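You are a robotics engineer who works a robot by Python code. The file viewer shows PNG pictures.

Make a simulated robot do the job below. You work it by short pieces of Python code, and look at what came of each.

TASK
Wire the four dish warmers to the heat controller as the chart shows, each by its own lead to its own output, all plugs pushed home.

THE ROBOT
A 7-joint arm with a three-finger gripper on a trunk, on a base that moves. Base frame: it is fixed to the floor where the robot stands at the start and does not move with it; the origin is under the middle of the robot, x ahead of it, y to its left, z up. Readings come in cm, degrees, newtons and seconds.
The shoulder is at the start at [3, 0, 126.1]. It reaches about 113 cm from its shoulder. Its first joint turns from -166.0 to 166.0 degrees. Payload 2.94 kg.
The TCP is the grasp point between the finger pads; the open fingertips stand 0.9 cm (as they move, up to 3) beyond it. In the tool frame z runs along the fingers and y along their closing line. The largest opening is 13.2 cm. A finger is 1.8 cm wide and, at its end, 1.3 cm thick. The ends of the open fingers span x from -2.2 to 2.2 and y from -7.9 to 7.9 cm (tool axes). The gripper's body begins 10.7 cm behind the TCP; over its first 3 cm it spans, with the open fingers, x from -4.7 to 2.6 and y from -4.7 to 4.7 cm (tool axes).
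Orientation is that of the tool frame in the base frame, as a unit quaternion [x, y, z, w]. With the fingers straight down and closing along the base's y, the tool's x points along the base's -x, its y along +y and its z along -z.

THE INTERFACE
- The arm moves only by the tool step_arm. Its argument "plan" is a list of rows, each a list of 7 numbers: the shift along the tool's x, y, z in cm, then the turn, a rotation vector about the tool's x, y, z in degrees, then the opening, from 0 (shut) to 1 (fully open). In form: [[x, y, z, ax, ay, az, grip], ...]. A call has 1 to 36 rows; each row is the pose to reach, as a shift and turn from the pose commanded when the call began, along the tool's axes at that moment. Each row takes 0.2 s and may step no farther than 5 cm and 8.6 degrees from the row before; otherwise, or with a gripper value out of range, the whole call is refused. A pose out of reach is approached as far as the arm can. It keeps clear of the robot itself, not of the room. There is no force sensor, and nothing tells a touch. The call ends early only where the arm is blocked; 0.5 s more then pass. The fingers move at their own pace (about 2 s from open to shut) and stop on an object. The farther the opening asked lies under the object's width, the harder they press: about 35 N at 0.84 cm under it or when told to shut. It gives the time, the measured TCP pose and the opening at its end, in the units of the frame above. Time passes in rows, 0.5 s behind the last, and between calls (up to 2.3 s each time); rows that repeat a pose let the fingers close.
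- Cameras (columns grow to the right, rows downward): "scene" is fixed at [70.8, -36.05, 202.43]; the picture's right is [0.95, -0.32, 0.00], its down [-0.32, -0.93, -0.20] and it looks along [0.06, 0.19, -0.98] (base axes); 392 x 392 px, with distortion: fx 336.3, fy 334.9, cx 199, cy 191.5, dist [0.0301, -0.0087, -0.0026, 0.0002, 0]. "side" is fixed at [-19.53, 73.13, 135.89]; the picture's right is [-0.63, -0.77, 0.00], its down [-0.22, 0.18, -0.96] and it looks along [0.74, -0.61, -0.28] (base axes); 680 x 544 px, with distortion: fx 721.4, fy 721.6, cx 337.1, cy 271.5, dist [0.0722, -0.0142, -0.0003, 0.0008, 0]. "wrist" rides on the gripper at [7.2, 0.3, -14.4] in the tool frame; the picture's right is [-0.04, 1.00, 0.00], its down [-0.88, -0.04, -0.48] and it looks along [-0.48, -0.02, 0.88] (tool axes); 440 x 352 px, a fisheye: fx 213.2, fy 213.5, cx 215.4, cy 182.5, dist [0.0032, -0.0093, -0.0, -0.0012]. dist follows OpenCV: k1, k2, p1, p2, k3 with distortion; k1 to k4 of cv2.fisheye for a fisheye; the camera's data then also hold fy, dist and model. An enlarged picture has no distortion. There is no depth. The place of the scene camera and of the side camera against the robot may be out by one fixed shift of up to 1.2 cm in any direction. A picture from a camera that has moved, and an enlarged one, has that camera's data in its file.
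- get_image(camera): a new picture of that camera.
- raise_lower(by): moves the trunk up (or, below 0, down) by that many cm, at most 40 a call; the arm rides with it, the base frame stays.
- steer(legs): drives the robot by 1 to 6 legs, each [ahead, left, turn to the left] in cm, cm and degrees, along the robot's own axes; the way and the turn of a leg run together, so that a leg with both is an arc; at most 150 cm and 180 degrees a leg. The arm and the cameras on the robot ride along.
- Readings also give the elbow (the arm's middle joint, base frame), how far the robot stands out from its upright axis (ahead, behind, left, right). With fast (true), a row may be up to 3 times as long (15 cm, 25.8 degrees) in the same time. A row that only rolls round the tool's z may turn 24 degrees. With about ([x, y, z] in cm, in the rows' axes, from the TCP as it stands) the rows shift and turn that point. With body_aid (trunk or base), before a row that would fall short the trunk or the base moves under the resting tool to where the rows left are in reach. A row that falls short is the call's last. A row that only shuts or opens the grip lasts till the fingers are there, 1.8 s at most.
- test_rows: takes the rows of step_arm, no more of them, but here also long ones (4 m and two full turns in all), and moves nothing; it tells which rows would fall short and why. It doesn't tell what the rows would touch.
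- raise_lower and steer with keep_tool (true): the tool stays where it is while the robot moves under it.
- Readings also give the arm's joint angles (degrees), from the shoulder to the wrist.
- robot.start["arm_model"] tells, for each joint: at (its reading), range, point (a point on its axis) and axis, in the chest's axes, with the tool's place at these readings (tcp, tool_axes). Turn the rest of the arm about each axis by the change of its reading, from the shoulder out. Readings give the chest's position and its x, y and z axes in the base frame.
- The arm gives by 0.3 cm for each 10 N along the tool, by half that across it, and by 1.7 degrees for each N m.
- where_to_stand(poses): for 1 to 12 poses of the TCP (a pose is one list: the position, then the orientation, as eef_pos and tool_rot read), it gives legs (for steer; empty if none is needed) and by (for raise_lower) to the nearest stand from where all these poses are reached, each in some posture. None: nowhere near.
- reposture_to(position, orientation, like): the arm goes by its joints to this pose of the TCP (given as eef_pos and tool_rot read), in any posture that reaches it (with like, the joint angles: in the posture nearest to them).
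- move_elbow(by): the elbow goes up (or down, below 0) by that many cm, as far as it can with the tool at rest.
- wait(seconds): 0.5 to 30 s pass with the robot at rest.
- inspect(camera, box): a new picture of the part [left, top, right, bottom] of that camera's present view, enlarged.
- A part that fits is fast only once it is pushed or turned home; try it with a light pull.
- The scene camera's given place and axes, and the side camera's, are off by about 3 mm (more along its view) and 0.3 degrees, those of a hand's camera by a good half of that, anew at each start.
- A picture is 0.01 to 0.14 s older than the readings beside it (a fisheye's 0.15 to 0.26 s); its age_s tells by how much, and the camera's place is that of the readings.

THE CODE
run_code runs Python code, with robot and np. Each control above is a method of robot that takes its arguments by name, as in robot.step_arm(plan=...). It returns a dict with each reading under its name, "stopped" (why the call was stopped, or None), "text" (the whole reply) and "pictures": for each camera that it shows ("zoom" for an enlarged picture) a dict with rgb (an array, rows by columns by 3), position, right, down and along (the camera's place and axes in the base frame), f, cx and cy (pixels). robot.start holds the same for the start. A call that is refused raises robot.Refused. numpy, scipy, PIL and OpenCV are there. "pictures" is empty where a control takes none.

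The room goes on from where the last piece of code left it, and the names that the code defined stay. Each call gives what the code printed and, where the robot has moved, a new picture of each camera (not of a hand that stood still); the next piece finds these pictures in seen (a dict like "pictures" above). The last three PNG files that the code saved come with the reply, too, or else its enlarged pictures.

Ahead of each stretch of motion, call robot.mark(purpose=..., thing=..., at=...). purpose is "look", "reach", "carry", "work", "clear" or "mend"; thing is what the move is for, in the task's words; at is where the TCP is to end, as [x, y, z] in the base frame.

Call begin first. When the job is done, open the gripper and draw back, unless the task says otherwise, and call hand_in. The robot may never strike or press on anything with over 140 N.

Request:
begin()

```text
The code runs in /workdir/runs/start0.
time: 0.0
eef_pos: [50.2, 23.43, 121.88]
tool_rot: [0.0, 1.0, 0.0, -0.001]
gripper_width: 13.2
joint angles: [-26.3, 5.0, 19.1, 97.6, 0.0, 58.1, 26.3]
elbow: [16.08, 6.83, 167.26]
trunk travel left (down, up): [-32.5, 21.5]
robot x, y, heading: [0.27, -0.11, -0.0]
stands out: [56.5, 27.0, 32.3, 27.0]
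chest position: [0.39, 0.22, 126.04]
chest axes: [[1.0, 0.0, -0.0037], [0.0, 1.0, -0.0025], [0.0037, 0.0025, 1.0]]
at 0 s; pictures: scene, wrist, side
```

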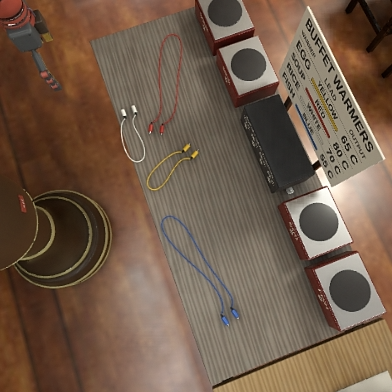

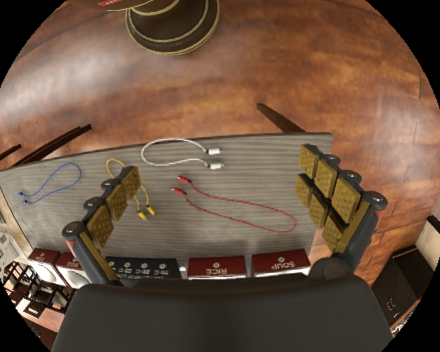

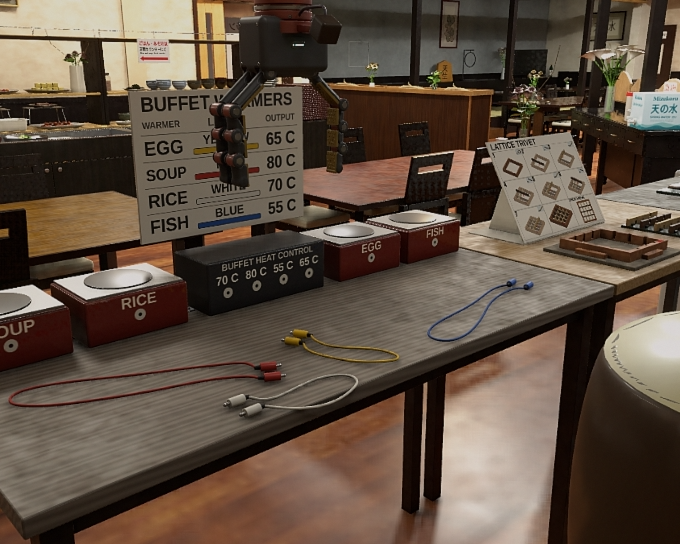

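```python
import pprint
s=robot.start
for k,v in s.items():
    if k!='pictures': print(k, v)
for c,p in s['pictures'].items():
    print(c,{k:(v if k!='rgb' else v.shape) for k,v in p.items()})
print([m for m in dir(robot) if not m.startswith('_')])
r1=robot.inspect(camera='side',box=[120,80,320,250])
r2=robot.inspect(camera='side',box=[170,220,340,330])
r3=robot.inspect(camera='side',box=[210,320,330,425])
print(r3['text'])
print({k:(v if k!='rgb' else v.shape) for k,v in r3['pictures']['zoom'].items()})
```

```text
stopped None
text time: 0.0
eef_pos: [50.2, 23.43, 121.88]
tool_rot: [0.0, 1.0, 0.0, -0.001]
gripper_width: 13.2
joint angles: [-26.3, 5.0, 19.1, 97.6, 0.0, 58.1, 26.3]
elbow: [16.08, 6.83, 167.26]
trunk travel left (down, up): [-32.5, 21.5]
robot x, y, heading: [0.27, -0.11, -0.0]
stands out: [56.5, 27.0, 32.3, 27.0]
chest position: [0.39, 0.22, 126.04]
chest axes: [[1.0, 0.0, -0.0037], [0.0, 1.0, -0.0025], [0.0037, 0.0025, 1.0]]
time 0.0
eef_pos [50.2, 23.43, 121.88]
tool_rot [0.0, 1.0, 0.0, -0.001]
gripper_width 13.2
joint angles [-26.3, 5.0, 19.1, 97.6, 0.0, 58.1, 26.3]
elbow [16.08, 6.83, 167.26]
trunk travel left (down, up) [-32.5, 21.5]
robot x, y, heading [0.27, -0.11, -0.0]
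stands out [56.5, 27.0, 32.3, 27.0]
chest position [0.39, 0.22, 126.04]
chest axes [[1.0, 0.0, -0.0037], [0.0, 1.0, -0.0025], [0.0037, 0.0025, 1.0]]
arm_model {'at': [-26.26, 4.98, 19.11, 97.63, 0.01, 58.1, 26.26], 'range': [[-164.0, 164.0], [-84.0, 118.0], [-26.0, 95.0], [2.0, 147.0], [-164.0, 164.0], [-115.0, 115.0], [-172.0, 172.0]], 'point': [[2.6, -0.27, -17.68], [2.54, -0.31, 0.12], [4.19, 0.49, 22.4], [15.71, 6.16, 41.17], [27.76, 12.11, 37.82], [49.23, 22.71, 23.17], [49.27, 22.74, 16.17]], 'axis': [[0.0037, 0.0025, -1.0], [-0.4425, 0.8968, 0.0006], [-0.4425, 0.8968, 0.0006], [-0.4425, 0.8968, 0.0006], [0.7647, 0.3777, -0.5221], [-0.4425, 0.8968, 0.0007], [0.0063, 0.0039, -1.0]], 'slides': [False, False, False, False, False, False, False], 'tcp': [49.4, 22.81, -3.63], 'tool_axes': [[-1.0, -0.0001, -0.0063], [-0.0001, 1.0, 0.0039], [0.0063, 0.0039, -1.0]]}
scene {'position': array([ 70.8 , -36.05, 202.43]), 'right': array([ 0.9463, -0.3233,  0.    ]), 'down': array([-0.3169, -0.9276, -0.198 ]), 'along': array([ 0.064 ,  0.1874, -0.9802]), 'f': 336.3, 'cx': 199.0, 'cy': 191.5, 'fy': 334.9, 'dist': array([ 0.0301, -0.0087, -0.0026,  0.0002,  0.    ]), 'model': 'radial', 'age_s': 0.11, 'rgb': (392, 392, 3)}
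wrist {'position': array([ 43.14,  23.76, 136.22]), 'right': array([ 0.0422,  0.9991, -0.0018]), 'down': array([ 0.8792, -0.0363,  0.4751]), 'along': array([ 0.4747, -0.0216, -0.88  ]), 'f': 213.2, 'cx': 215.4, 'cy': 182.5, 'fy': 213.5, 'dist': array([ 0.0032, -0.0093, -0.    , -0.0012]), 'model': 'fisheye', 'age_s': 0.168, 'rgb': (352, 440, 3)}
side {'position': array([-19.53,  73.13, 135.89]), 'right': array([-0.6339, -0.7734,  0.    ]), 'down': array([-0.2201,  0.1804, -0.9586]), 'along': array([ 0.7414, -0.6077, -0.2846]), 'f': 721.4, 'cx': 337.1, 'cy': 271.5, 'fy': 721.6, 'dist': array([ 0.0722, -0.0142, -0.0003,  0.0008,  0.    ]), 'model': 'radial', 'age_s': 0.097, 'rgb': (544, 680, 3)}
['Refused', 'start']
5.21 times; it has an f, cx and cy of its own
{'position': array([-19.53,  73.13, 135.89]), 'right': array([-0.6339, -0.7734,  0.    ]), 'down': array([-0.2201,  0.1804, -0.9586]), 'along': array([ 0.7414, -0.6077, -0.2846]), 'f': 3758.8, 'cx': 688.7, 'cy': -252.1, 'age_s': 0.097, 'rgb': (545, 680, 3)}
at 0 s; pictures: 002_zoom.png, 003_zoom.png, 004_zoom.png
```

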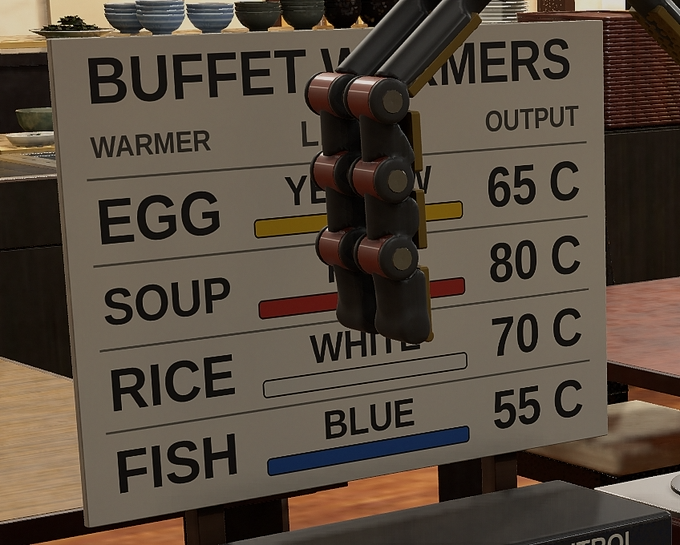

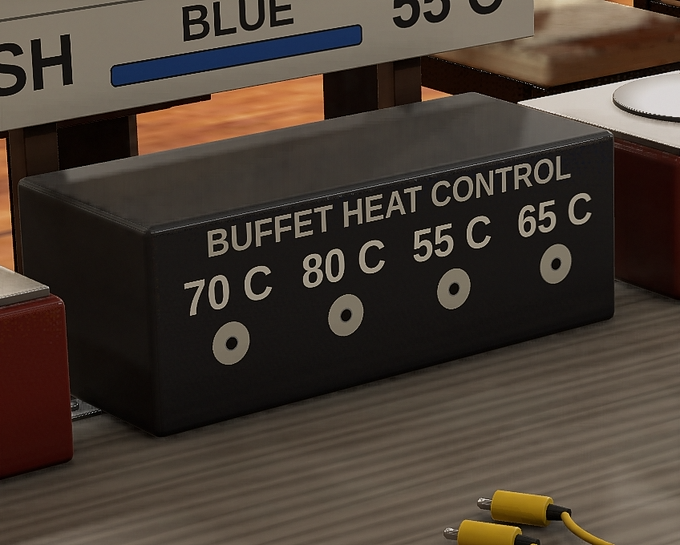

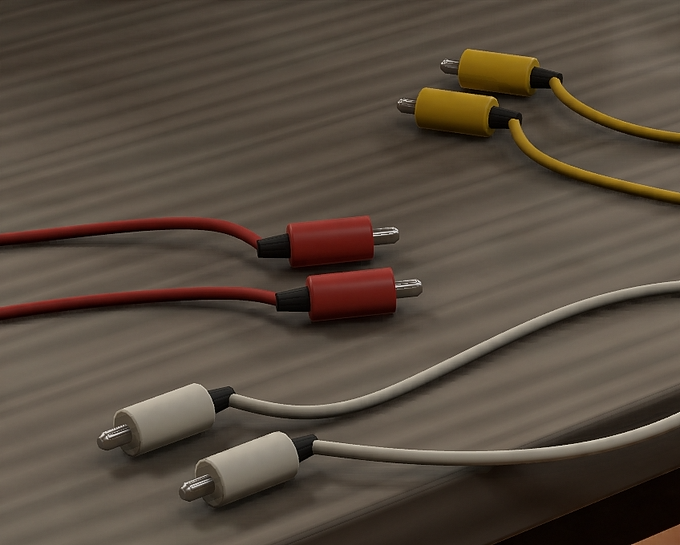

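```python
import cv2, os
from PIL import Image
Z={}
def zoom(name,cam,box):
    r=robot.inspect(camera=cam,box=box)
    Z[name]=r['pictures']['zoom']
    print(name, r['text'], Z[name]['rgb'].shape)
    return Z[name]
Z['ctl_side']=r2['pictures']['zoom']; Z['plugs_side']=r3['pictures']['zoom']
zoom('sc_wr','scene',[110,90,176,156])
zoom('sc_y','scene',[140,130,206,196])
zoom('sc_b','scene',[195,280,261,346])
```

```text
sc_wr 5.95 times; it has an f, cx and cy of its own (392, 392, 3)
sc_y 5.93 times; it has an f, cx and cy of its own (392, 392, 3)
sc_b 5.94 times; it has an f, cx and cy of its own (392, 392, 3)
at 0 s; pictures: 005_zoom.png, 006_zoom.png, 007_zoom.png
```

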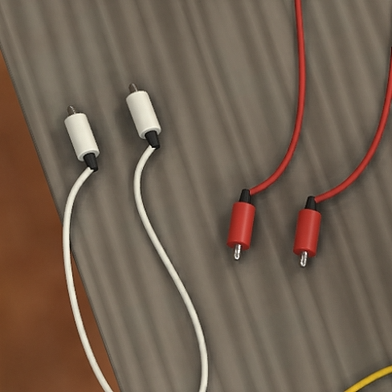

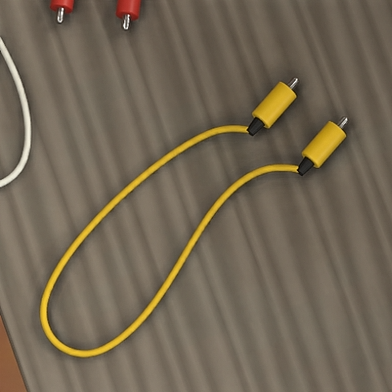

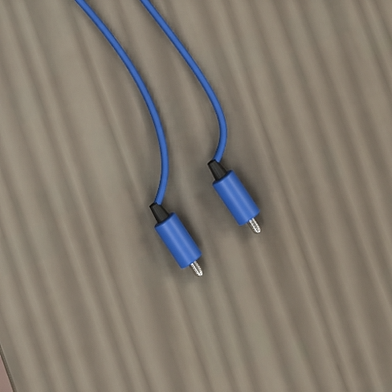

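```python
zoom('sd_soup','side',[0,280,114,371])
zoom('sd_rice','side',[80,265,194,356])
zoom('sd_egg','side',[345,205,459,296])
```

```text
sd_soup 6.03 times; it has an f, cx and cy of its own (545, 680, 3)
sd_rice 6.01 times; it has an f, cx and cy of its own (545, 680, 3)
sd_egg 5.98 times; it has an f, cx and cy of its own (545, 680, 3)
at 0 s; pictures: 008_zoom.png, 009_zoom.png, 010_zoom.png
```

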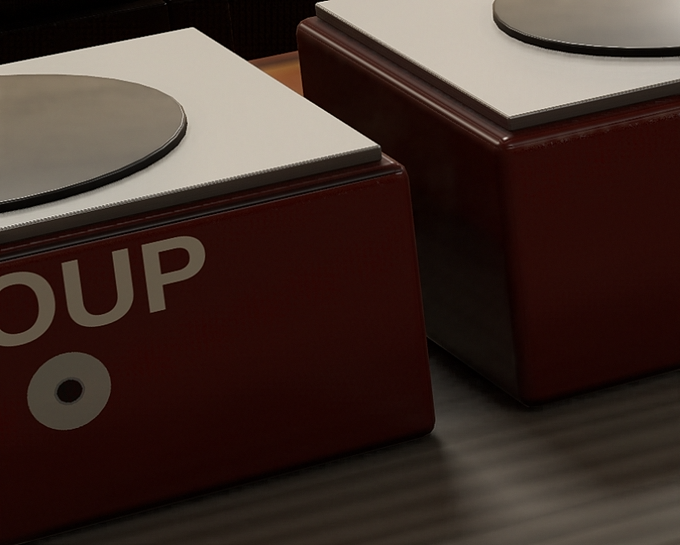

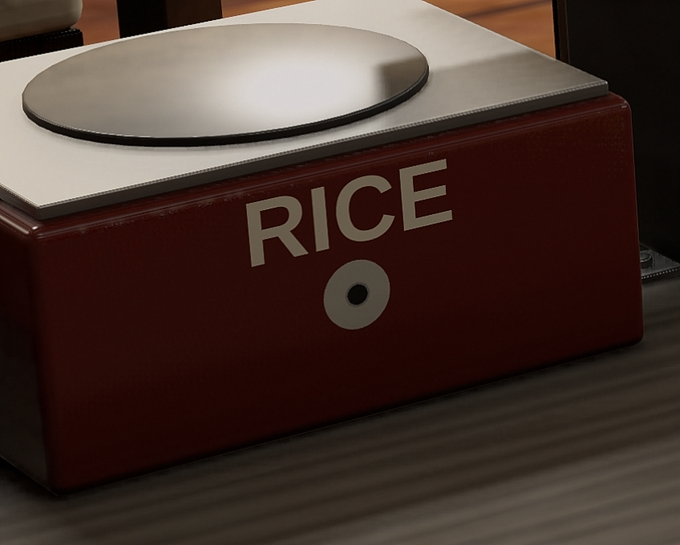

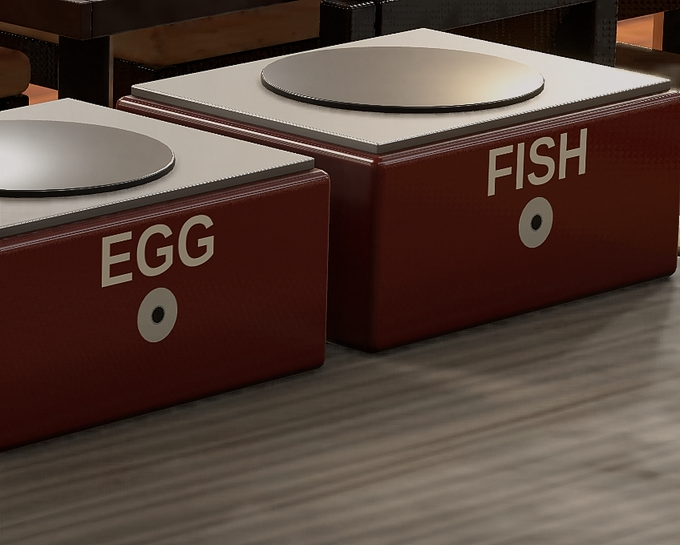

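```python
zoom('sc_ctl','scene',[225,115,305,195])
zoom('sc_soup','scene',[180,10,270,100])
zoom('sc_egg','scene',[265,205,365,305])
```

```text
sc_ctl 4.90 times; it has an f, cx and cy of its own (392, 392, 3)
sc_soup 4.38 times; it has an f, cx and cy of its own (392, 392, 3)
sc_egg 3.91 times; it has an f, cx and cy of its own (392, 392, 3)
at 0 s; pictures: 011_zoom.png, 012_zoom.png, 013_zoom.png
```

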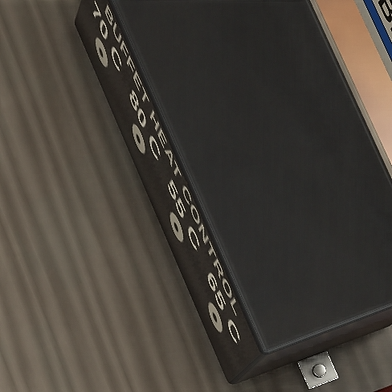

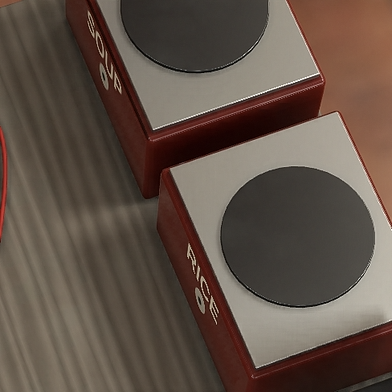

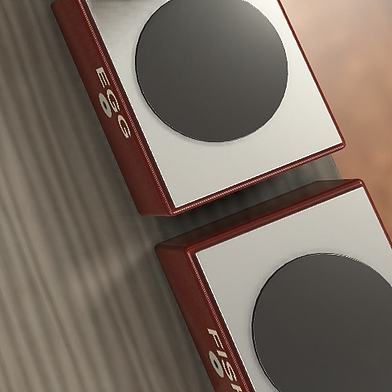

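```python
zoom('wr_ctl','wrist',[100,230,200,310])
zoom('wr_rice','wrist',[185,215,315,300])
zoom('wr_plugs','wrist',[155,130,245,205])
```

```text
wr_ctl 3.28 times; it has an f, cx and cy of its own (440, 440, 3)
wr_rice 2.82 times; it has an f, cx and cy of its own (440, 440, 3)
wr_plugs 4.69 times; it has an f, cx and cy of its own (440, 440, 3)
at 0 s; pictures: 014_zoom.png, 015_zoom.png, 016_zoom.png
```

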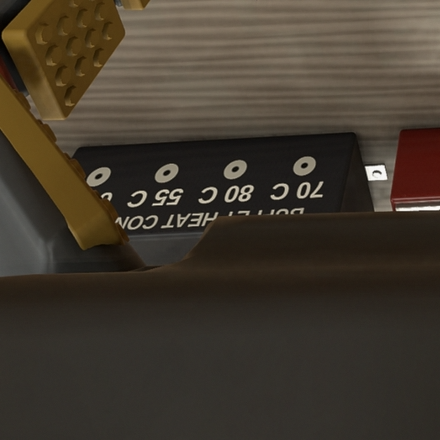

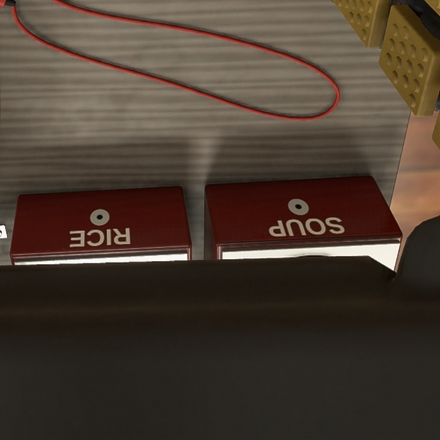

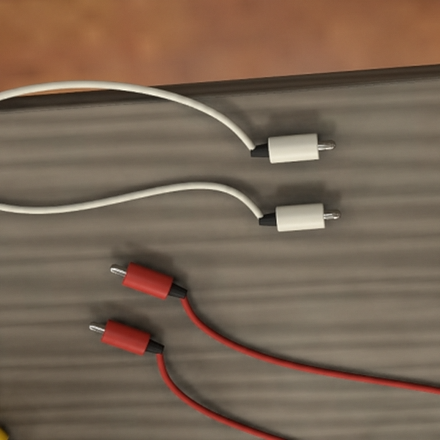

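```python
from scipy.optimize import least_squares
from scipy.spatial.transform import Rotation as Rot, Slerp
np.set_printoptions(precision=2,suppress=True,linewidth=160)
def ray(p,u,v):
    fy=p.get('fy',p['f'])
    x=(u-p['cx'])/p['f']; y=(v-p['cy'])/fy
    if 'dist' in p and p.get('model')=='radial':
        K=np.array([[p['f'],0,p['cx']],[0,fy,p['cy']],[0,0,1]])
        x,y=cv2.undistortPoints(np.array([[[u,v]]],float),K,p['dist'])[0,0]
    elif p.get('model')=='fisheye':
        K=np.array([[p['f'],0,p['cx']],[0,fy,p['cy']],[0,0,1]])
        x,y=cv2.fisheye.undistortPoints(np.array([[[u,v]]],float),K,np.array(p['dist']))[0,0]
    d=p['right']*x+p['down']*y+p['along']
    return np.array(p['position'],float), d/np.linalg.norm(d)
def proj(p,X):
    X=np.atleast_2d(X)-p['position']
    c=np.stack([X@p['right'],X@p['down'],X@p['along']],1)
    fy=p.get('fy',p['f'])
    K=np.array([[p['f'],0,p['cx']],[0,fy,p['cy']],[0,0,1]])
    if p.get('model')=='radial':
        return cv2.projectPoints(c,np.zeros(3),np.zeros(3),K,p['dist'])[0][:,0]
    if p.get('model')=='fisheye':
        return cv2.fisheye.projectPoints(c[None],np.zeros(3),np.zeros(3),K,np.array(p['dist']))[0][0]
    return np.stack([p['f']*c[:,0]/c[:,2]+p['cx'],fy*c[:,1]/c[:,2]+p['cy']],1)
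def tri(rays):
    A=np.zeros((3,3));b=np.zeros(3)
    for o,d in rays:
        M=np.eye(3)-np.outer(d,d);A+=M;b+=M@o
    X=np.linalg.solve(A,b)
    return X,[np.linalg.norm(np.cross(X-o,d)) for o,d in rays]
def onz(p,u,v,z):
    o,d=ray(p,u,v); return o+d*(z-o[2])/d[2]
for k in ['wr_ctl','wr_rice','wr_plugs']:
    print({a:b for a,b in Z[k].items() if a!='rgb'})
obs={
'c70':[('ctl_side',231,343),('sc_ctl',102,52),('wr_ctl',304.5,165.5)],
'c80':[('ctl_side',346,315),('sc_ctl',139,138),('wr_ctl',235,169)],
'c55':[('ctl_side',454,288.5),('sc_ctl',177,227),('wr_ctl',166,173)],
'c65':[('ctl_side',555.5,264),('sc_ctl',215.5,317),('wr_ctl',99,175)],
'soup':[('sd_soup',69,391),('sc_soup',104.5,77),('wr_rice',298,207)],
'rice':[('sd_rice',357,294.5),('sc_soup',200,301),('wr_rice',100,217)],
'egg':[('sd_egg',157.5,315),('sc_egg',105,105)],
'fish':[('sd_egg',536,222),('sc_egg',216.5,363)],
'w1tip':[('plugs_side',99,442),('sc_wr',131,84),('wr_plugs',340,215)],
'w2tip':[('plugs_side',181,492),('sc_wr',70,106),('wr_plugs',335,146)],
'r1tip':[('plugs_side',399,235),('sc_wr',303,267),('wr_plugs',90,327)],
'r2tip':[('plugs_side',422,287),('sc_wr',236.5,260),('wr_plugs',111,268)],
'y1tip':[('plugs_side',398,105),('sc_y',297,78)],
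'y2tip':[('plugs_side',441,66),('sc_y',347,118)],
}
for k,o in obs.items():
    X,e=tri([ray(Z[n],u,v) for n,u,v in o])
    X2,e2=tri([ray(Z[n],u,v) for n,u,v in o[:2]])
    print(k,X,np.array(e),X2,np.array(e2))
```

```text
{'position': array([ 43.14,  23.76, 136.22]), 'right': array([ 0.04,  1.  , -0.  ]), 'down': array([ 0.88, -0.04,  0.48]), 'along': array([ 0.47, -0.02, -0.88]), 'f': 699.3, 'cx': 491.1, 'cy': -130.4, 'age_s': 0.168}
{'position': array([ 43.14,  23.76, 136.22]), 'right': array([ 0.04,  1.  , -0.  ]), 'down': array([ 0.88, -0.04,  0.48]), 'along': array([ 0.47, -0.02, -0.88]), 'f': 602.0, 'cx': 96.3, 'cy': -29.1, 'age_s': 0.168}
{'position': array([ 43.14,  23.76, 136.22]), 'right': array([ 0.04,  1.  , -0.  ]), 'down': array([ 0.88, -0.04,  0.48]), 'along': array([ 0.47, -0.02, -0.88]), 'f': 1000.0, 'cx': 297.4, 'cy': 294.7, 'age_s': 0.168}
c70 [101.2    2.66  89.95] [0.51 0.32 0.71] [101.38   2.5   90.42] [0.04 0.04]
c80 [101.43  -4.34  89.95] [0.52 0.32 0.71] [101.59  -4.5   90.44] [0.06 0.06]
c55 [101.7  -11.37  89.94] [0.53 0.27 0.68] [101.82 -11.53  90.44] [0.03 0.03]
c65 [101.94 -18.33  89.84] [0.61 0.27 0.76] [102.03 -18.49  90.43] [0.02 0.02]
soup [99.89 44.04 89.92] [0.42 0.4  0.75] [100.13  43.99  90.31] [0.04 0.04]
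rice [100.54  21.62  89.95] [0.46 0.35 0.7 ] [100.77  21.48  90.36] [0.03 0.03]
egg [102.6  -37.47  90.45] [0.01 0.01] [102.6  -37.47  90.45] [0.01 0.01]
fish [103.33 -59.89  90.51] [0. 0.] [103.33 -59.89  90.51] [0. 0.]
w1tip [65.36 25.1  86.81] [0.11 0.28 0.32] [65.56 25.07 86.88] [0.11 0.11]
w2tip [61.38 24.91 86.84] [0.09 0.27 0.27] [61.55 24.88 86.88] [0.12 0.12]
r1tip [71.85 10.35 86.66] [0.25 0.27 0.36] [72.04 10.19 86.82] [0.12 0.12]
r2tip [68.12 12.09 86.69] [0.24 0.29 0.37] [68.33 11.92 86.83] [0.12 0.12]
y1tip [81.    3.89 86.86] [0.09 0.09] [81.    3.89 86.86] [0.09 0.09]
y2tip [83.08  0.53 86.84] [0.06 0.06] [83.08  0.53 86.84] [0.06 0.06]
at 0 s; pictures: none, as the robot has not moved
```

```python
zoom('sd_grip','side',[190,0,400,200])
zoom('wr_L','wrist',[50,150,170,290])
zoom('wr_R','wrist',[280,130,400,280])
```

```text
sd_grip 2.76 times; it has an f, cx and cy of its own (545, 680, 3)
wr_L 2.23 times; it has an f, cx and cy of its own (440, 440, 3)
wr_R 1.96 times; it has an f, cx and cy of its own (440, 440, 3)
at 0 s; pictures: 017_zoom.png, 018_zoom.png, 019_zoom.png
```

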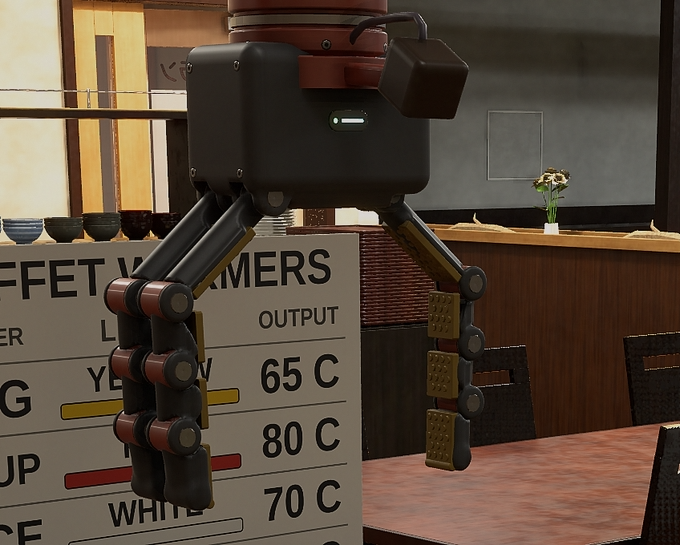

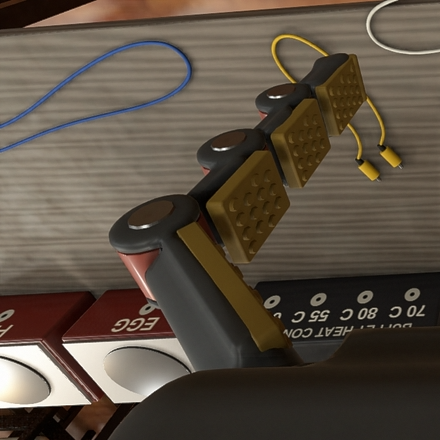

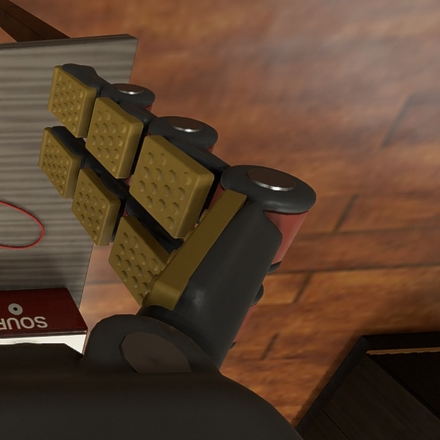

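```python
zoom('sc_grip','scene',[0,10,85,95])
zoom('sd_blue','side',[420,255,545,350])
zoom('sd_tab','side',[480,230,680,400])
```

```text
sc_grip 4.65 times; it has an f, cx and cy of its own (392, 392, 3)
sd_blue 5.49 times; it has an f, cx and cy of its own (545, 680, 3)
sd_tab 3.22 times; it has an f, cx and cy of its own (545, 680, 3)
at 0 s; pictures: 020_zoom.png, 021_zoom.png, 022_zoom.png
```

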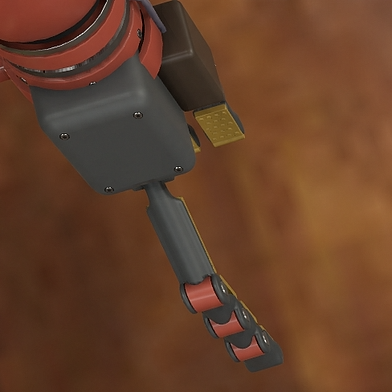

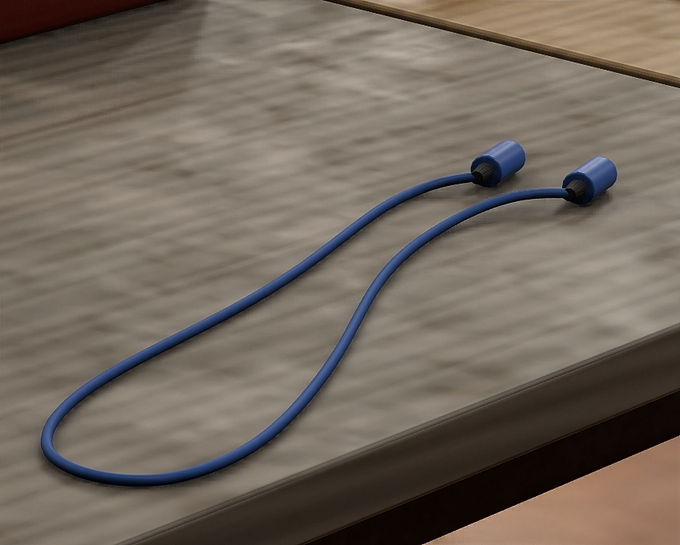

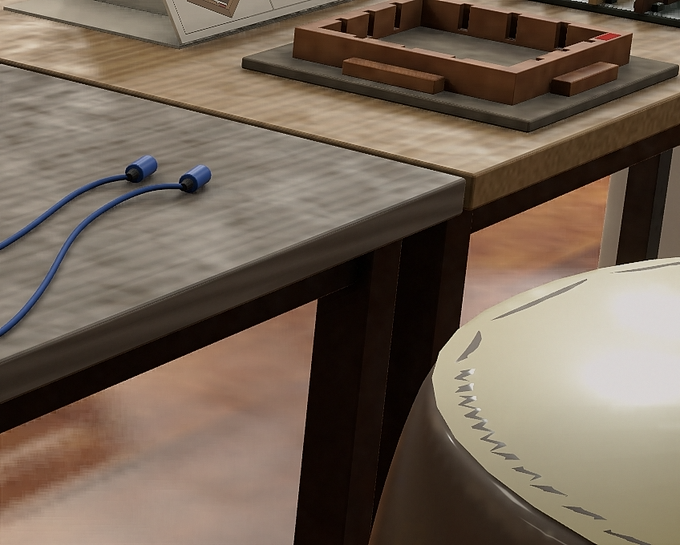

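```python
from scipy.ndimage import map_coordinates, gaussian_filter
CAM={c:robot.start['pictures'][c] for c in ['scene','side','wrist']}
def zoom_at(cam,X,mag=6.0,base=None):
    p=base if base is not None else CAM[cam]
    u,v=proj(p,np.array(X,float))[0]
    H,W=p['rgb'].shape[:2]
    w,h=W/mag,H/mag
    if cam=='wrist': w=h=352/mag
    l=min(max(u-w/2,0),W-w); t=min(max(v-h/2,0),H-h)
    r=robot.inspect(camera=cam,box=[int(round(l)),int(round(t)),int(round(l+w)),int(round(t+h))])
    z=r['pictures']['zoom']; z['cam']=cam
    return z
def edges(img,P,N,rng,sign=0,chan=None,sig=0.8):
    # search along normals N from points P for the strongest edge
    im=img.astype(float)
    ts=np.arange(-rng,rng+1e-6,0.25)
    U=P[:,0,None]+N[:,0,None]*ts; V=P[:,1,None]+N[:,1,None]*ts
    prof=np.stack([map_coordinates(gaussian_filter(im[...,c],sig),[V,U],order=1,mode='nearest') for c in range(3)],-1)
    g=np.gradient(prof,axis=1)*4
    if chan is not None: gm=(g@np.array(chan,float))*(sign if sign else 1); gm=gm if sign else np.abs(gm)
    else: gm=np.linalg.norm(g,axis=-1)
    gm=gaussian_filter(gm,(0,1.5))
    i=np.clip(gm.argmax(1),1,len(ts)-2); k=np.arange(len(P))
    a,b,c=gm[k,i-1],gm[k,i],gm[k,i+1]
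    den=a-2*b+c; off=np.where(np.abs(den)>1e-9,0.5*(a-c)/np.where(den==0,1,den),0).clip(-1,1)
    t=ts[i]+off*0.25
    return P+N*t[:,None], b
YAW=np.radians(1.77)
def ringfit(p,X0,yaw=YAW,R0=1.05,rng=(6,3,2),fixR=False,mask=None):
    n=np.array([np.cos(yaw),np.sin(yaw),0]); e1=np.array([-n[1],n[0],0]); e2=np.array([0,0,1.])
    th=np.linspace(0,2*np.pi,90,endpoint=False)
    q=np.array([0,0,R0])
    def pts(q): return X0+np.outer(q[0]+q[2]*np.cos(th),e1)+np.outer(q[1]+q[2]*np.sin(th),e2)
    for rg in rng:
        P=proj(p,pts(q)); T=np.roll(P,-1,0)-np.roll(P,1,0); N=np.stack([T[:,1],-T[:,0]],1); N/=np.linalg.norm(N,axis=1)[:,None]
        N*=np.sign(((P-P.mean(0))*N).sum(1))[:,None]
        E,w=edges(p['rgb'],P,N,rg,sign=-1,chan=[0,0.6,0.4])
        ok=w>0.4*np.percentile(w,75)
        if mask is not None: ok&=mask(th,P)
        f=lambda q:(((proj(p,pts([q[0],q[1],R0 if fixR else q[2]]))-E)*N).sum(1))[ok]
        s=least_squares(f,q,loss='soft_l1',f_scale=0.3); q=s.x
        if fixR: q[2]=R0
    C=X0+q[0]*e1+q[1]*e2
    return dict(uv=proj(p,C)[0],R=q[2],C=C,rms=np.sqrt(np.mean(s.fun**2)),n=int(ok.sum()),P=proj(p,pts(q)),depth=np.linalg.norm(C-p['position']))
SOCK0={k:tri([ray(Z[n],u,v) for n,u,v in obs[k][:2]])[0] for k in ['soup','rice','c70','c80','c55','c65','egg','fish']}
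RO={}
tiles=[]
for k,X in SOCK0.items():
    row=[]
    for cam in ['side','scene']:
        z=zoom_at(cam,X)
        f=ringfit(z,X,rng=(4,2,1.5))
        RO[(k,cam)]=(z,f)
        print(k,cam,f['C'],round(f['R'],3),round(f['rms'],2),f['n'])
        u,v=f['uv'].astype(int); im=cv2.copyMakeBorder(z['rgb'],60,60,60,60,0)[v+10:v+110,u+10:u+110]
        im=cv2.resize(im,None,fx=2,fy=2,interpolation=cv2.INTER_CUBIC)
        for a in f['P'][::5]: cv2.circle(im,(int(round((a[0]-u+50+0.5)*2-0.5)),int(round((a[1]-v+50+0.5)*2-0.5))),1,(0,255,0),-1)
        row.append(im)
    tiles.append(np.vstack(row))
Image.fromarray(np.vstack([np.hstack(tiles[:4]),np.hstack(tiles[4:])])).save('rings.png')
for uv in [(91,40),(213,385),(125,135),(170,265)]: print(onz(CAM['scene'],*uv,86.05))
```

```text
soup side [100.13  43.96  90.29] 1.105 0.17 90
soup scene [100.12  44.23  90.2 ] 1.09 0.1 90
rice side [100.77  21.46  90.36] 1.104 0.14 90
rice scene [100.76  21.55  90.42] 1.09 0.1 90
c70 side [101.38   2.46  90.4 ] 1.107 0.2 90
c70 scene [101.38   2.58  90.33] 1.091 0.12 90
c80 side [101.59  -4.53  90.41] 1.111 0.14 90
c80 scene [101.59  -4.46  90.37] 1.098 0.1 90
c55 side [101.82 -11.52  90.43] 1.111 0.15 90
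c55 scene [101.81 -11.47  90.35] 1.1 0.11 90
c65 side [102.03 -18.51  90.44] 1.111 0.13 90
c65 scene [102.03 -18.45  90.33] 1.1 0.11 90
egg side [102.6  -37.41  90.48] 1.1 0.12 90
egg scene [102.6  -37.46  90.39] 1.09 0.1 90
fish side [103.33 -59.83  90.53] 1.1 0.12 90
fish scene [103.33 -59.98  90.28] 1.093 0.1 90
[58.38 55.93 86.05]
[ 62.38 -74.29  86.05]
[59.69 14.85 86.05]
[ 60.89 -34.73  86.05]
at 0 s; pictures: rings.png
```

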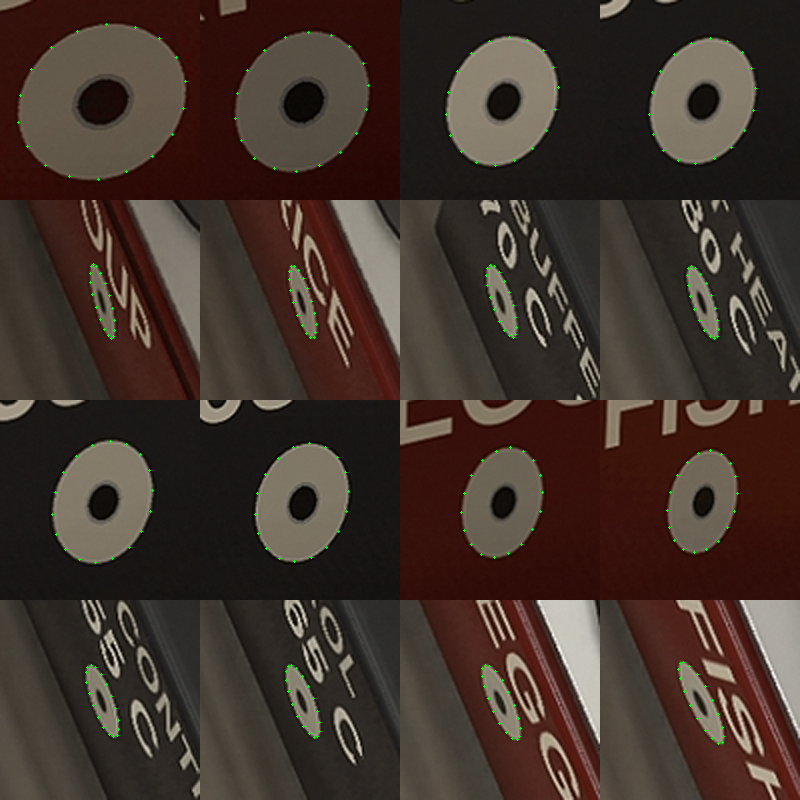

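```python
from scipy.spatial import ConvexHull
def axis_of(yaw,pitch=0.): return np.array([np.cos(yaw)*np.cos(pitch),np.sin(yaw)*np.cos(pitch),np.sin(pitch)])
def plug_contour(p,F,a,r,L,rp,Lp,nside=14,ncap=14):
    """F front centre of body, a unit axis to the pin. Returns 3D contour points, outward 3D hints and part ids."""
    v=p['position']-(F-a*L/2); v/=np.linalg.norm(v)
    s=np.cross(a,v); s/=np.linalg.norm(s); t=np.cross(s,a)  # t toward camera
    D=np.linalg.norm(np.cross(p['position']-F,a))
    pts=[];out=[];pid=[]
    for rr,l0,l1,n,idd in [(r,-L+0.2,-0.2,nside,0),(rp,0.25,Lp-0.3,6,3)]:
        c=rr/D; cs=np.sqrt(1-c*c)
        for sg in (1,-1):
            for l in np.linspace(l0,l1,n):
                pts.append(F+a*l+rr*(sg*s*cs+t*c)); out.append(sg*s); pid.append(idd)
    # cap arcs: near half of both rims (visible for both), ids 1 front, 2 rear
    for l,sg,idd in [(0,1,1),(-L,-1,2)]:
        facing=(p['position']-(F+a*l))@a*sg>0
        for ph in np.linspace(-1.15,1.15,ncap):
            if facing:
                if abs(ph)<0.7: continue
                pts.append(F+a*l+r*0.97*(np.sin(ph)*s-np.cos(ph)*t))
            else: pts.append(F+a*l+r*0.97*(np.sin(ph)*s+np.cos(ph)*t))
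            out.append(sg*a); pid.append(idd)
    for ph in np.linspace(-0.6,0.6,5):
        w=np.cross(v,s); w*=np.sign(w@a)
        d=np.cos(ph)*w+np.sin(ph)*s
        pts.append(F+a*(Lp-rp)+rp*d); out.append(d); pid.append(4)
    return np.array(pts),np.array(out),np.array(pid)
def draw_plug(p,F,a,dims,scale=3,half=70,extra=None):
    r,L,rp,Lp=dims
    c=proj(p,F-a*0.9)[0].astype(int); B=half+400
    im=cv2.copyMakeBorder(p['rgb'],B,B,B,B,0)[c[1]+B-half:c[1]+B+half,c[0]+B-half:c[0]+B+half]
    im=cv2.resize(im,None,fx=scale,fy=scale,interpolation=cv2.INTER_CUBIC)
    pts,_,_=plug_contour(p,F,a,*dims)
    T=lambda q:(int(round(((q[0]-c[0]+half+0.5)*scale-0.5))),int(round((q[1]-c[1]+half+0.5)*scale-0.5)))
    for q in proj(p,pts): cv2.circle(im,T(q),1,(0,255,0),-1)
    if extra is not None:
        for q in extra: cv2.circle(im,T(q),1,(255,0,255),-1)
    return im
P0={ # tip and rear(body) pixel in the scene zooms
'w1':('sc_wr',(131,84),(150,131)),'w2':('sc_wr',(70,106),(89,153)),
'r1':('sc_wr',(303,267),(310,210)),'r2':('sc_wr',(236.5,260),(244,203)),
'y1':('sc_y',(297,78),(260,120)),'y2':('sc_y',(347,118),(310,160)),
'b1':('sc_b',(259,233),(222,177)),'b2':('sc_b',(201,276),(165,220))}
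PL={};PZ={}
for k,(n,t,b) in P0.items():
    T=onz(Z[n],*t,86.85);Bk=onz(Z[n],*b,86.85); a=(T-Bk)/np.linalg.norm(T-Bk)
    PL[k]=(T-a*0.9,np.arctan2(a[1],a[0]))
    PZ[k]=[zoom_at(c,T-a*2) for c in ['side','scene']]
    print(k,T,np.linalg.norm(T-Bk),np.degrees(PL[k][1]))
dims=(0.75,2.7,0.27,0.9)
rows=[]
for k in ['w1','r2','y1','b2']:
    F,y=PL[k]
    rows.append(np.vstack([draw_plug(PZ[k][0],F,axis_of(y),dims,2,105),draw_plug(PZ[k][1],F,axis_of(y),dims,4,52)[:,:416].repeat(1,0) if False else cv2.resize(draw_plug(PZ[k][1],F,axis_of(y),dims,4,52),(420,420))]))
Image.fromarray(np.hstack(rows)).save('plugs.png')
```

```text
w1 [65.62 25.19 86.85] 3.3904225841596505 93.665226675522
w2 [61.62 25.   86.85] 3.3829418693791595 94.00254415174108
r1 [72.12 10.27 86.85] 3.7107378004641616 -114.23292122169434
r2 [68.41 12.01 86.85] 3.716760279500138 -114.32570194850867
y1 [81.06  3.97 86.85] 3.484859224114423 31.339735036166086
y2 [83.12  0.57 86.85] 3.470436156110268 31.054540950397012
b1 [ 76.8  -58.36  86.85] 3.5248294617092735 -74.87831478850177
b2 [ 73.03 -59.42  86.85] 3.479765180464938 -75.2884894652012
at 0 s; pictures: plugs.png
```

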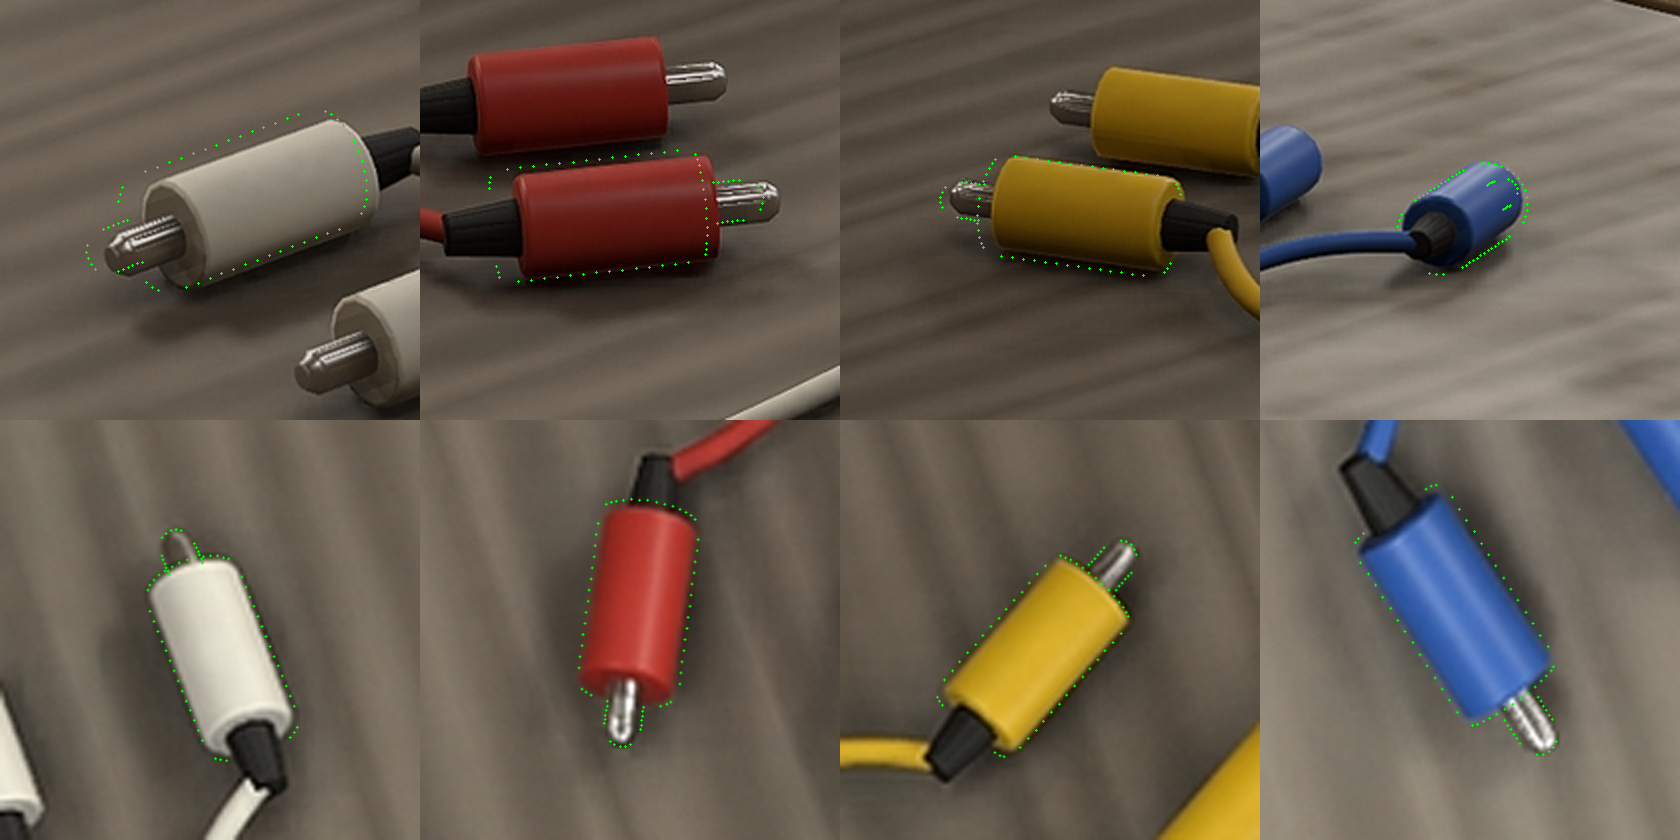

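```python
def plugfit(views,F,yaw,dims,pitch=0.,fit_dims=False,fit_pitch=False,fix_z=None,rngs=(7,4,2.5,2),sel=None,shift=False,verbose=False):
    q=np.r_[F,yaw,pitch,dims,np.zeros(2*len(views))]
    free=[0,1,3]+([2] if fix_z is None else [])+([4] if fit_pitch else [])+([5,6,7,8] if fit_dims else [])
    if shift: free+= [9,10]
    if fix_z is not None: q[2]=fix_z
    for rg in rngs:
        data=[]
        for i,p in enumerate(views):
            a=axis_of(q[3],q[4])
            pts,out,pid=plug_contour(p,q[:3],a,*q[5:9])
            P=proj(p,pts)+q[9+2*i:11+2*i]
            N=proj(p,pts+0.02*out)-proj(p,pts)
            ax=proj(p,pts+0.02*a)-proj(p,pts); ax/=np.linalg.norm(ax,axis=1)[:,None]
            sd=(pid==0)|(pid==3); N[sd]-=(N[sd]*ax[sd]).sum(1)[:,None]*ax[sd]
            N/=np.linalg.norm(N,axis=1)[:,None]
            sc=max(1,p['f']/np.linalg.norm(p['position']-q[:3])/30)
            E,w=edges(p['rgb'],P,N,rg*(0.6 if p.get('cam')=='scene' else sc))
            ok=w>3
            if abs((q[:3]-p['position'])@a)/np.linalg.norm(q[:3]-p['position'])>0.75 and (q[:3]-p['position'])@a>0: ok&=(pid<3)
            if sel is not None: ok&=sel(i,pts,pid,q)
            data.append((p,E,N,ok,pid))
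        def f(x):
            qq=q.copy(); qq[free]=x; res=[]
            for i,(p,E,N,ok,pid) in enumerate(data):
                pts,_,pid2=plug_contour(p,qq[:3],axis_of(qq[3],qq[4]),*qq[5:9])
                if len(pts)!=len(E): res.append(np.zeros(ok.sum())); continue
                res.append(((((proj(p,pts)+qq[9+2*i:11+2*i]-E)*N).sum(1))*np.where(pid>=3,0.5,1))[ok])
            return np.concatenate(res)
        s=least_squares(f,q[free],loss='cauchy',f_scale=0.6); q[free]=s.x
    return dict(F=q[:3].copy(),yaw=q[3],pitch=q[4],dims=q[5:9].copy(),sh=q[9:].copy(),med=np.median(np.abs(s.fun)),E=[d[1][d[3]] for d in data])
dims=(0.7,2.6,0.25,0.9)
FIT={}
for k in PL:
    F,y=PL[k]
    f=plugfit(PZ[k],F,y,dims,shift=True,fix_z=86.85,rngs=(12,8,5,3))
    v0=dict(PZ[k][0]); v0['cx']+=f['sh'][0]; v0['cy']+=f['sh'][1]
    g=plugfit([v0,PZ[k][1]],f['F'],f['yaw'],dims,fit_dims=True,fit_pitch=True,shift=True,fix_z=86.85,rngs=(3,2,2))
    h=plugfit(PZ[k],f['F'],f['yaw'],dims,fit_pitch=False,rngs=(7,5,3))
    FIT[k]=g
    print(k,g['F'],round(np.degrees(g['yaw']),1),round(np.degrees(g['pitch']),1),g['dims'],f['sh'][:2],round(g['med'],2),h['F'])
```

```text
w1 [65.69 24.25 86.85] 93.0 0.1 [0.7  2.53 0.26 1.  ] [9.33 1.85] 0.14 [65.69 24.34 86.71]
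w2 [61.65 24.08 86.85] 93.3 0.3 [0.7  2.53 0.27 1.  ] [9.98 2.43] 0.14 [61.65 24.17 86.69]
r1 [72.46 11.14 86.85] -114.8 -0.5 [0.7  2.57 0.17 0.88] [6.96 0.41] 0.18 [72.43 11.14 86.82]
r2 [68.77 12.88 86.85] -115.0 -0.2 [0.7  2.57 0.25 0.94] [7.59 0.99] 0.3 [68.75 12.88 86.8 ]
y1 [80.28  3.48 86.85] 31.9 -0.1 [0.7  2.57 0.23 0.92] [ 5.01 -0.64] 0.31 [80.27  3.44 86.88]
y2 [82.33  0.13 86.85] 31.7 -0.1 [0.69 2.58 0.22 0.94] [ 4.38 -0.75] 0.21 [82.23  0.05 86.89]
b1 [ 76.58 -57.45  86.85] -74.4 2.2 [0.69 2.61 0.16 0.88] [0.49 1.28] 0.24 [ 76.56 -57.46  86.78]
b2 [ 72.81 -58.51  86.85] -74.1 1.9 [0.69 2.6  0.17 0.89] [0.28 0.09] 0.22 [ 72.8  -58.5   86.84]
at 0 s; pictures: none, as the robot has not moved
```

```python
DIMS=(0.7,2.58,0.25,0.97)
OBS=[]  # (pic, cam, shot id, name, uv, sigma px)
for (k,cam),(z,f) in RO.items(): OBS.append((z,cam,0,k,f['uv'],0.3))
def plug_uv(p,F,yaw,rngs=(10,6,3,2),sel=None):
    f=plugfit([p],F,yaw,DIMS,fix_z=F[2],rngs=rngs,sel=sel)
    C=f['F']-axis_of(f['yaw'])*DIMS[1]/2
    return proj(p,C)[0],f
for k in PL:
    g=FIT[k]
    for i,cam in enumerate(['side','scene']):
        p=PZ[k][i]
        F=g['F'].copy()
        if cam=='side':
            uv=proj(p,F)[0]+g['sh'][:2]+ (plugfit(PZ[k],F,g['yaw'],DIMS,shift=True,fix_z=86.85,rngs=(12,8,5,3))['sh'][:2]); F=onz(p,*uv,86.85)
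        uv,f=plug_uv(p,F,g['yaw'],rngs=(4,3,2))
        OBS.append((p,cam,0,k+'@0',uv,0.6)); print(k,cam,f['F'],round(np.degrees(f['yaw']),1),round(f['med'],2))
# wrist at the start
tiles=[]
for k in ['soup','rice','c70','c80','c55']:
    n,u,v=obs[k][2]; o,d=ray(Z[n],u,v); X=o+d*(SOCK0[k][0]-0.3-o[0])/d[0]
    z=zoom_at('wrist',X); f=ringfit(z,X,R0=1.1,rng=(4,2,1.5)); print(k,f['C'],f['R'],f['rms'],f['n'])
    OBS.append((z,'wrist',0,k,f['uv'],0.3))
for k in ['w1','w2','r1','r2']:
    n,u,v=obs[k+'tip'][2]; y=FIT[k]['yaw']; F=onz(Z[n],u,v,86.2)-axis_of(y)*0.97
    z=zoom_at('wrist',F-axis_of(y)); uv,f=plug_uv(z,F,y,rngs=(5,3,2)); print(k,f['F'],np.degrees(f['yaw']),f['med'])
    OBS.append((z,'wrist',0,k+'@0',uv,0.6)); tiles.append(draw_plug(z,f['F'],axis_of(f['yaw']),DIMS,3,60))
Image.fromarray(np.hstack(tiles)).save('wp.png')
SOCKS=['soup','rice','c70','c80','c55','c65','egg','fish']
def corr(p,dr,dp,world=np.zeros(3),wr=None):
    M=np.stack([p['right'],p['down'],p['along']],1)
    U,_,Vt=np.linalg.svd(M); M=U@Vt
    q=dict(p); M2=M@Rot.from_rotvec(np.radians(dr)).as_matrix()
    if wr is not None: M2=Rot.from_rotvec(np.radians(wr)).as_matrix()@M2
    q['position']=p['position']+M@dp+world; q['right'],q['down'],q['along']=M2.T
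    return q
CAL={}; PTS={}
def bundle(verbose=True):
    names=sorted({o[3] for o in OBS}); shots=sorted({o[2] for o in OBS if o[1]=='wrist'})
    X0=[]
    for n in names:
        if n in PTS: X0.append(PTS[n]); continue
        rs=[ray(o[0],*o[4]) for o in OBS if o[3]==n]
        if len(rs)>1: X0.append(tri(rs)[0])
        else: X0.append(rs[0][0]+rs[0][1]*(86.2-rs[0][0][2])/rs[0][1][2])
    x0=np.r_[CAL.get('x',np.r_[np.zeros(21),90,86.4]),np.zeros(6*len(shots)),np.ravel(X0)]
    def unpack(x): return x[:6],x[6:12],x[12:15],x[15:21],x[21],x[22],x[23:23+6*len(shots)].reshape(-1,6),x[23+6*len(shots):].reshape(-1,3)
    def f(x,det=False):
        sd,sc,sh,wm,zs,zp,sn,X=unpack(x); res=[]; D=[]
        for p,cam,sid,n,uv,sg in OBS:
            if cam=='side': q=corr(p,sd[:3],sd[3:],sh)
            elif cam=='scene': q=corr(p,sc[:3],sc[3:],sh)
            else:
                e=sn[shots.index(sid)]; q=corr(p,wm[:3],wm[3:],e[3:],e[:3])
            c=X[names.index(n)]-q['position']; zc=c@q['along']
            r=np.array([p['f']*(c@q['right'])/zc+p['cx'],p['f']*(c@q['down'])/zc+p['cy']])-uv
            res.append(r/sg); D.append((cam,sid,n,r))
        if det: return D
        pr=np.array([0.2,0.2,0.2,0.25,0.25,0.5])
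        res+= [sd/pr,sc/pr,sh/0.7,wm/(pr*0.55),(sn/np.array([0.08,0.08,0.08,0.04,0.04,0.04])).ravel()]
        for i,n in enumerate(names):
            if n in SOCKS: res.append([(X[i,2]-zs)/0.02])
            elif '@' in n: res.append([(X[i,2]-zp)/0.02])
        return np.concatenate(res)
    s=least_squares(f,x0,loss='soft_l1',f_scale=2)
    sd,sc,sh,wm,zs,zp,sn,X=unpack(s.x)
    CAL.update(x=s.x[:23].copy(),side=sd,scene=sc,sh=sh,wm=wm,zs=zs,zp=zp,sn=dict(zip(shots,sn)))
    PTS.update(zip(names,X.copy()))
    cov=np.linalg.inv(s.jac.T@s.jac); sdv=np.sqrt(np.diag(cov))
    if verbose:
        print('side',sd,'scene',sc,'shift',sh,'wrist',wm,'zs',round(zs,3),'+-',round(sdv[21],3),'zp',round(zp,3),'+-',round(sdv[22],3))
        for k,e in zip(shots,sn): print('shot',k,e)
        for n in names:
            if n in SOCKS or verbose>1: print(n,PTS[n],sdv[23+6*len(shots):].reshape(-1,3)[names.index(n)])
        D=f(s.x,True)
        for cam in ['side','scene','wrist']:
            r=np.array([d[3] for d in D if d[0]==cam]); print(cam,'rms px',np.sqrt((r**2).mean()).round(2),'max',np.abs(r).max().round(2))
        print([(d[0],d[1],d[2],d[3].round(1)) for d in D if np.abs(d[3]).max()>1.5])
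def cal(p,cam=None):
    cam=cam or p['cam']
    if cam=='wrist': q=corr(p,CAL['wm'][:3],CAL['wm'][3:])
    else: q=corr(p,CAL[cam][:3],CAL[cam][3:],CAL['sh'])
    q['cam']=cam; return q
bundle(2)
```

```text
w1 side [65.46 24.11 86.85] 93.0 0.2
w1 scene [65.69 24.26 86.85] 92.9 0.21
w2 side [61.4  23.95 86.85] 93.0 0.29
w2 scene [61.65 24.08 86.85] 93.3 0.26
r1 side [72.3  11.01 86.85] -115.2 0.16
r1 scene [72.44 11.15 86.85] -115.3 0.3
r2 side [68.59 12.74 86.85] -115.2 0.23
r2 scene [68.77 12.87 86.85] -114.8 0.47
y1 side [80.22  3.33 86.85] 32.0 0.25
y1 scene [80.29  3.47 86.85] 31.5 0.44
y2 side [82.29 -0.01 86.85] 31.9 0.18
y2 scene [82.33  0.11 86.85] 31.0 0.35
b1 side [ 76.79 -57.69  86.85] -76.2 0.37
b1 scene [ 76.57 -57.43  86.85] -74.4 0.33
b2 side [ 72.78 -58.43  86.85] -73.9 0.96
b2 scene [ 72.79 -58.5   86.85] -74.6 0.37
soup [99.83 44.12 88.96] 1.1082150517218416 0.10617803708576745 90
rice [100.47  21.63  89.1 ] 1.1026716610623426 0.10788344972435486 90
c70 [101.08   2.71  89.19] 1.1065097398619046 0.1305501297685022 90
c80 [101.29  -4.28  89.2 ] 1.1077872246381855 0.08973938836533778 90
c55 [101.51 -11.23  89.23] 1.108405079563228 0.09822516485055734 90
w1 [65.22 24.16 86.2 ] 93.85787841154666 0.28710693330046405
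w2 [61.41 23.79 86.2 ] 77.07379033960221 1.1532781802485386
r1 [71.81 10.96 86.2 ] -115.96350684407935 0.5070880142388046
r2 [68.29 12.93 86.2 ] -116.37125673715552 0.4628528884272827
side [-0.14 -0.   -0.1  -0.02  0.03 -0.05] scene [-0.06 -0.02 -0.24  0.02  0.06  0.26] shift [-0.   -0.12 -0.96] wrist [ 0.02 -0.05  0.04  0.    0.01 -0.11] zs 89.026 +- 0.329 zp 85.501 +- 0.33
shot 0 [-0.01  0.01 -0.03  0.    0.    0.  ]
b1@0 [ 76.37 -56.44  85.51] [0.26 0.32 0.33]
b2@0 [ 72.55 -57.52  85.47] [0.26 0.32 0.33]
c55 [101.77 -11.56  89.03] [0.29 0.21 0.33]
c65 [102.01 -18.56  89.03] [0.29 0.23 0.33]
c70 [101.26   2.48  89.03] [0.28 0.19 0.33]
c80 [101.51  -4.55  89.02] [0.28 0.2  0.33]
egg [102.68 -37.58  89.02] [0.3  0.27 0.33]
fish [103.48 -60.1   89.03] [0.32 0.34 0.33]
r1@0 [72.81 12.07 85.5 ] [0.22 0.17 0.33]
r2@0 [69.15 13.83 85.5 ] [0.22 0.16 0.33]
rice [100.58  21.5   89.02] [0.28 0.18 0.33]
soup [99.79 44.02 89.02] [0.28 0.2  0.33]
w1@0 [65.55 22.74 85.5 ] [0.21 0.16 0.33]
w2@0 [61.47 22.53 85.5 ] [0.21 0.16 0.33]
y1@0 [79.06  2.6  85.51] [0.24 0.18 0.33]
y2@0 [81.12 -0.74 85.5 ] [0.24 0.18 0.33]
side rms px 0.44 max 1.34
scene rms px 0.2 max 0.58
wrist rms px 1.7 max 5.35
[('wrist', 0, 'w1@0', array([-1.8, -0.9])), ('wrist', 0, 'w2@0', array([2.2, 3.2])), ('wrist', 0, 'r1@0', array([5.3, 1.1]))]
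at 0 s; pictures: wp.png
```

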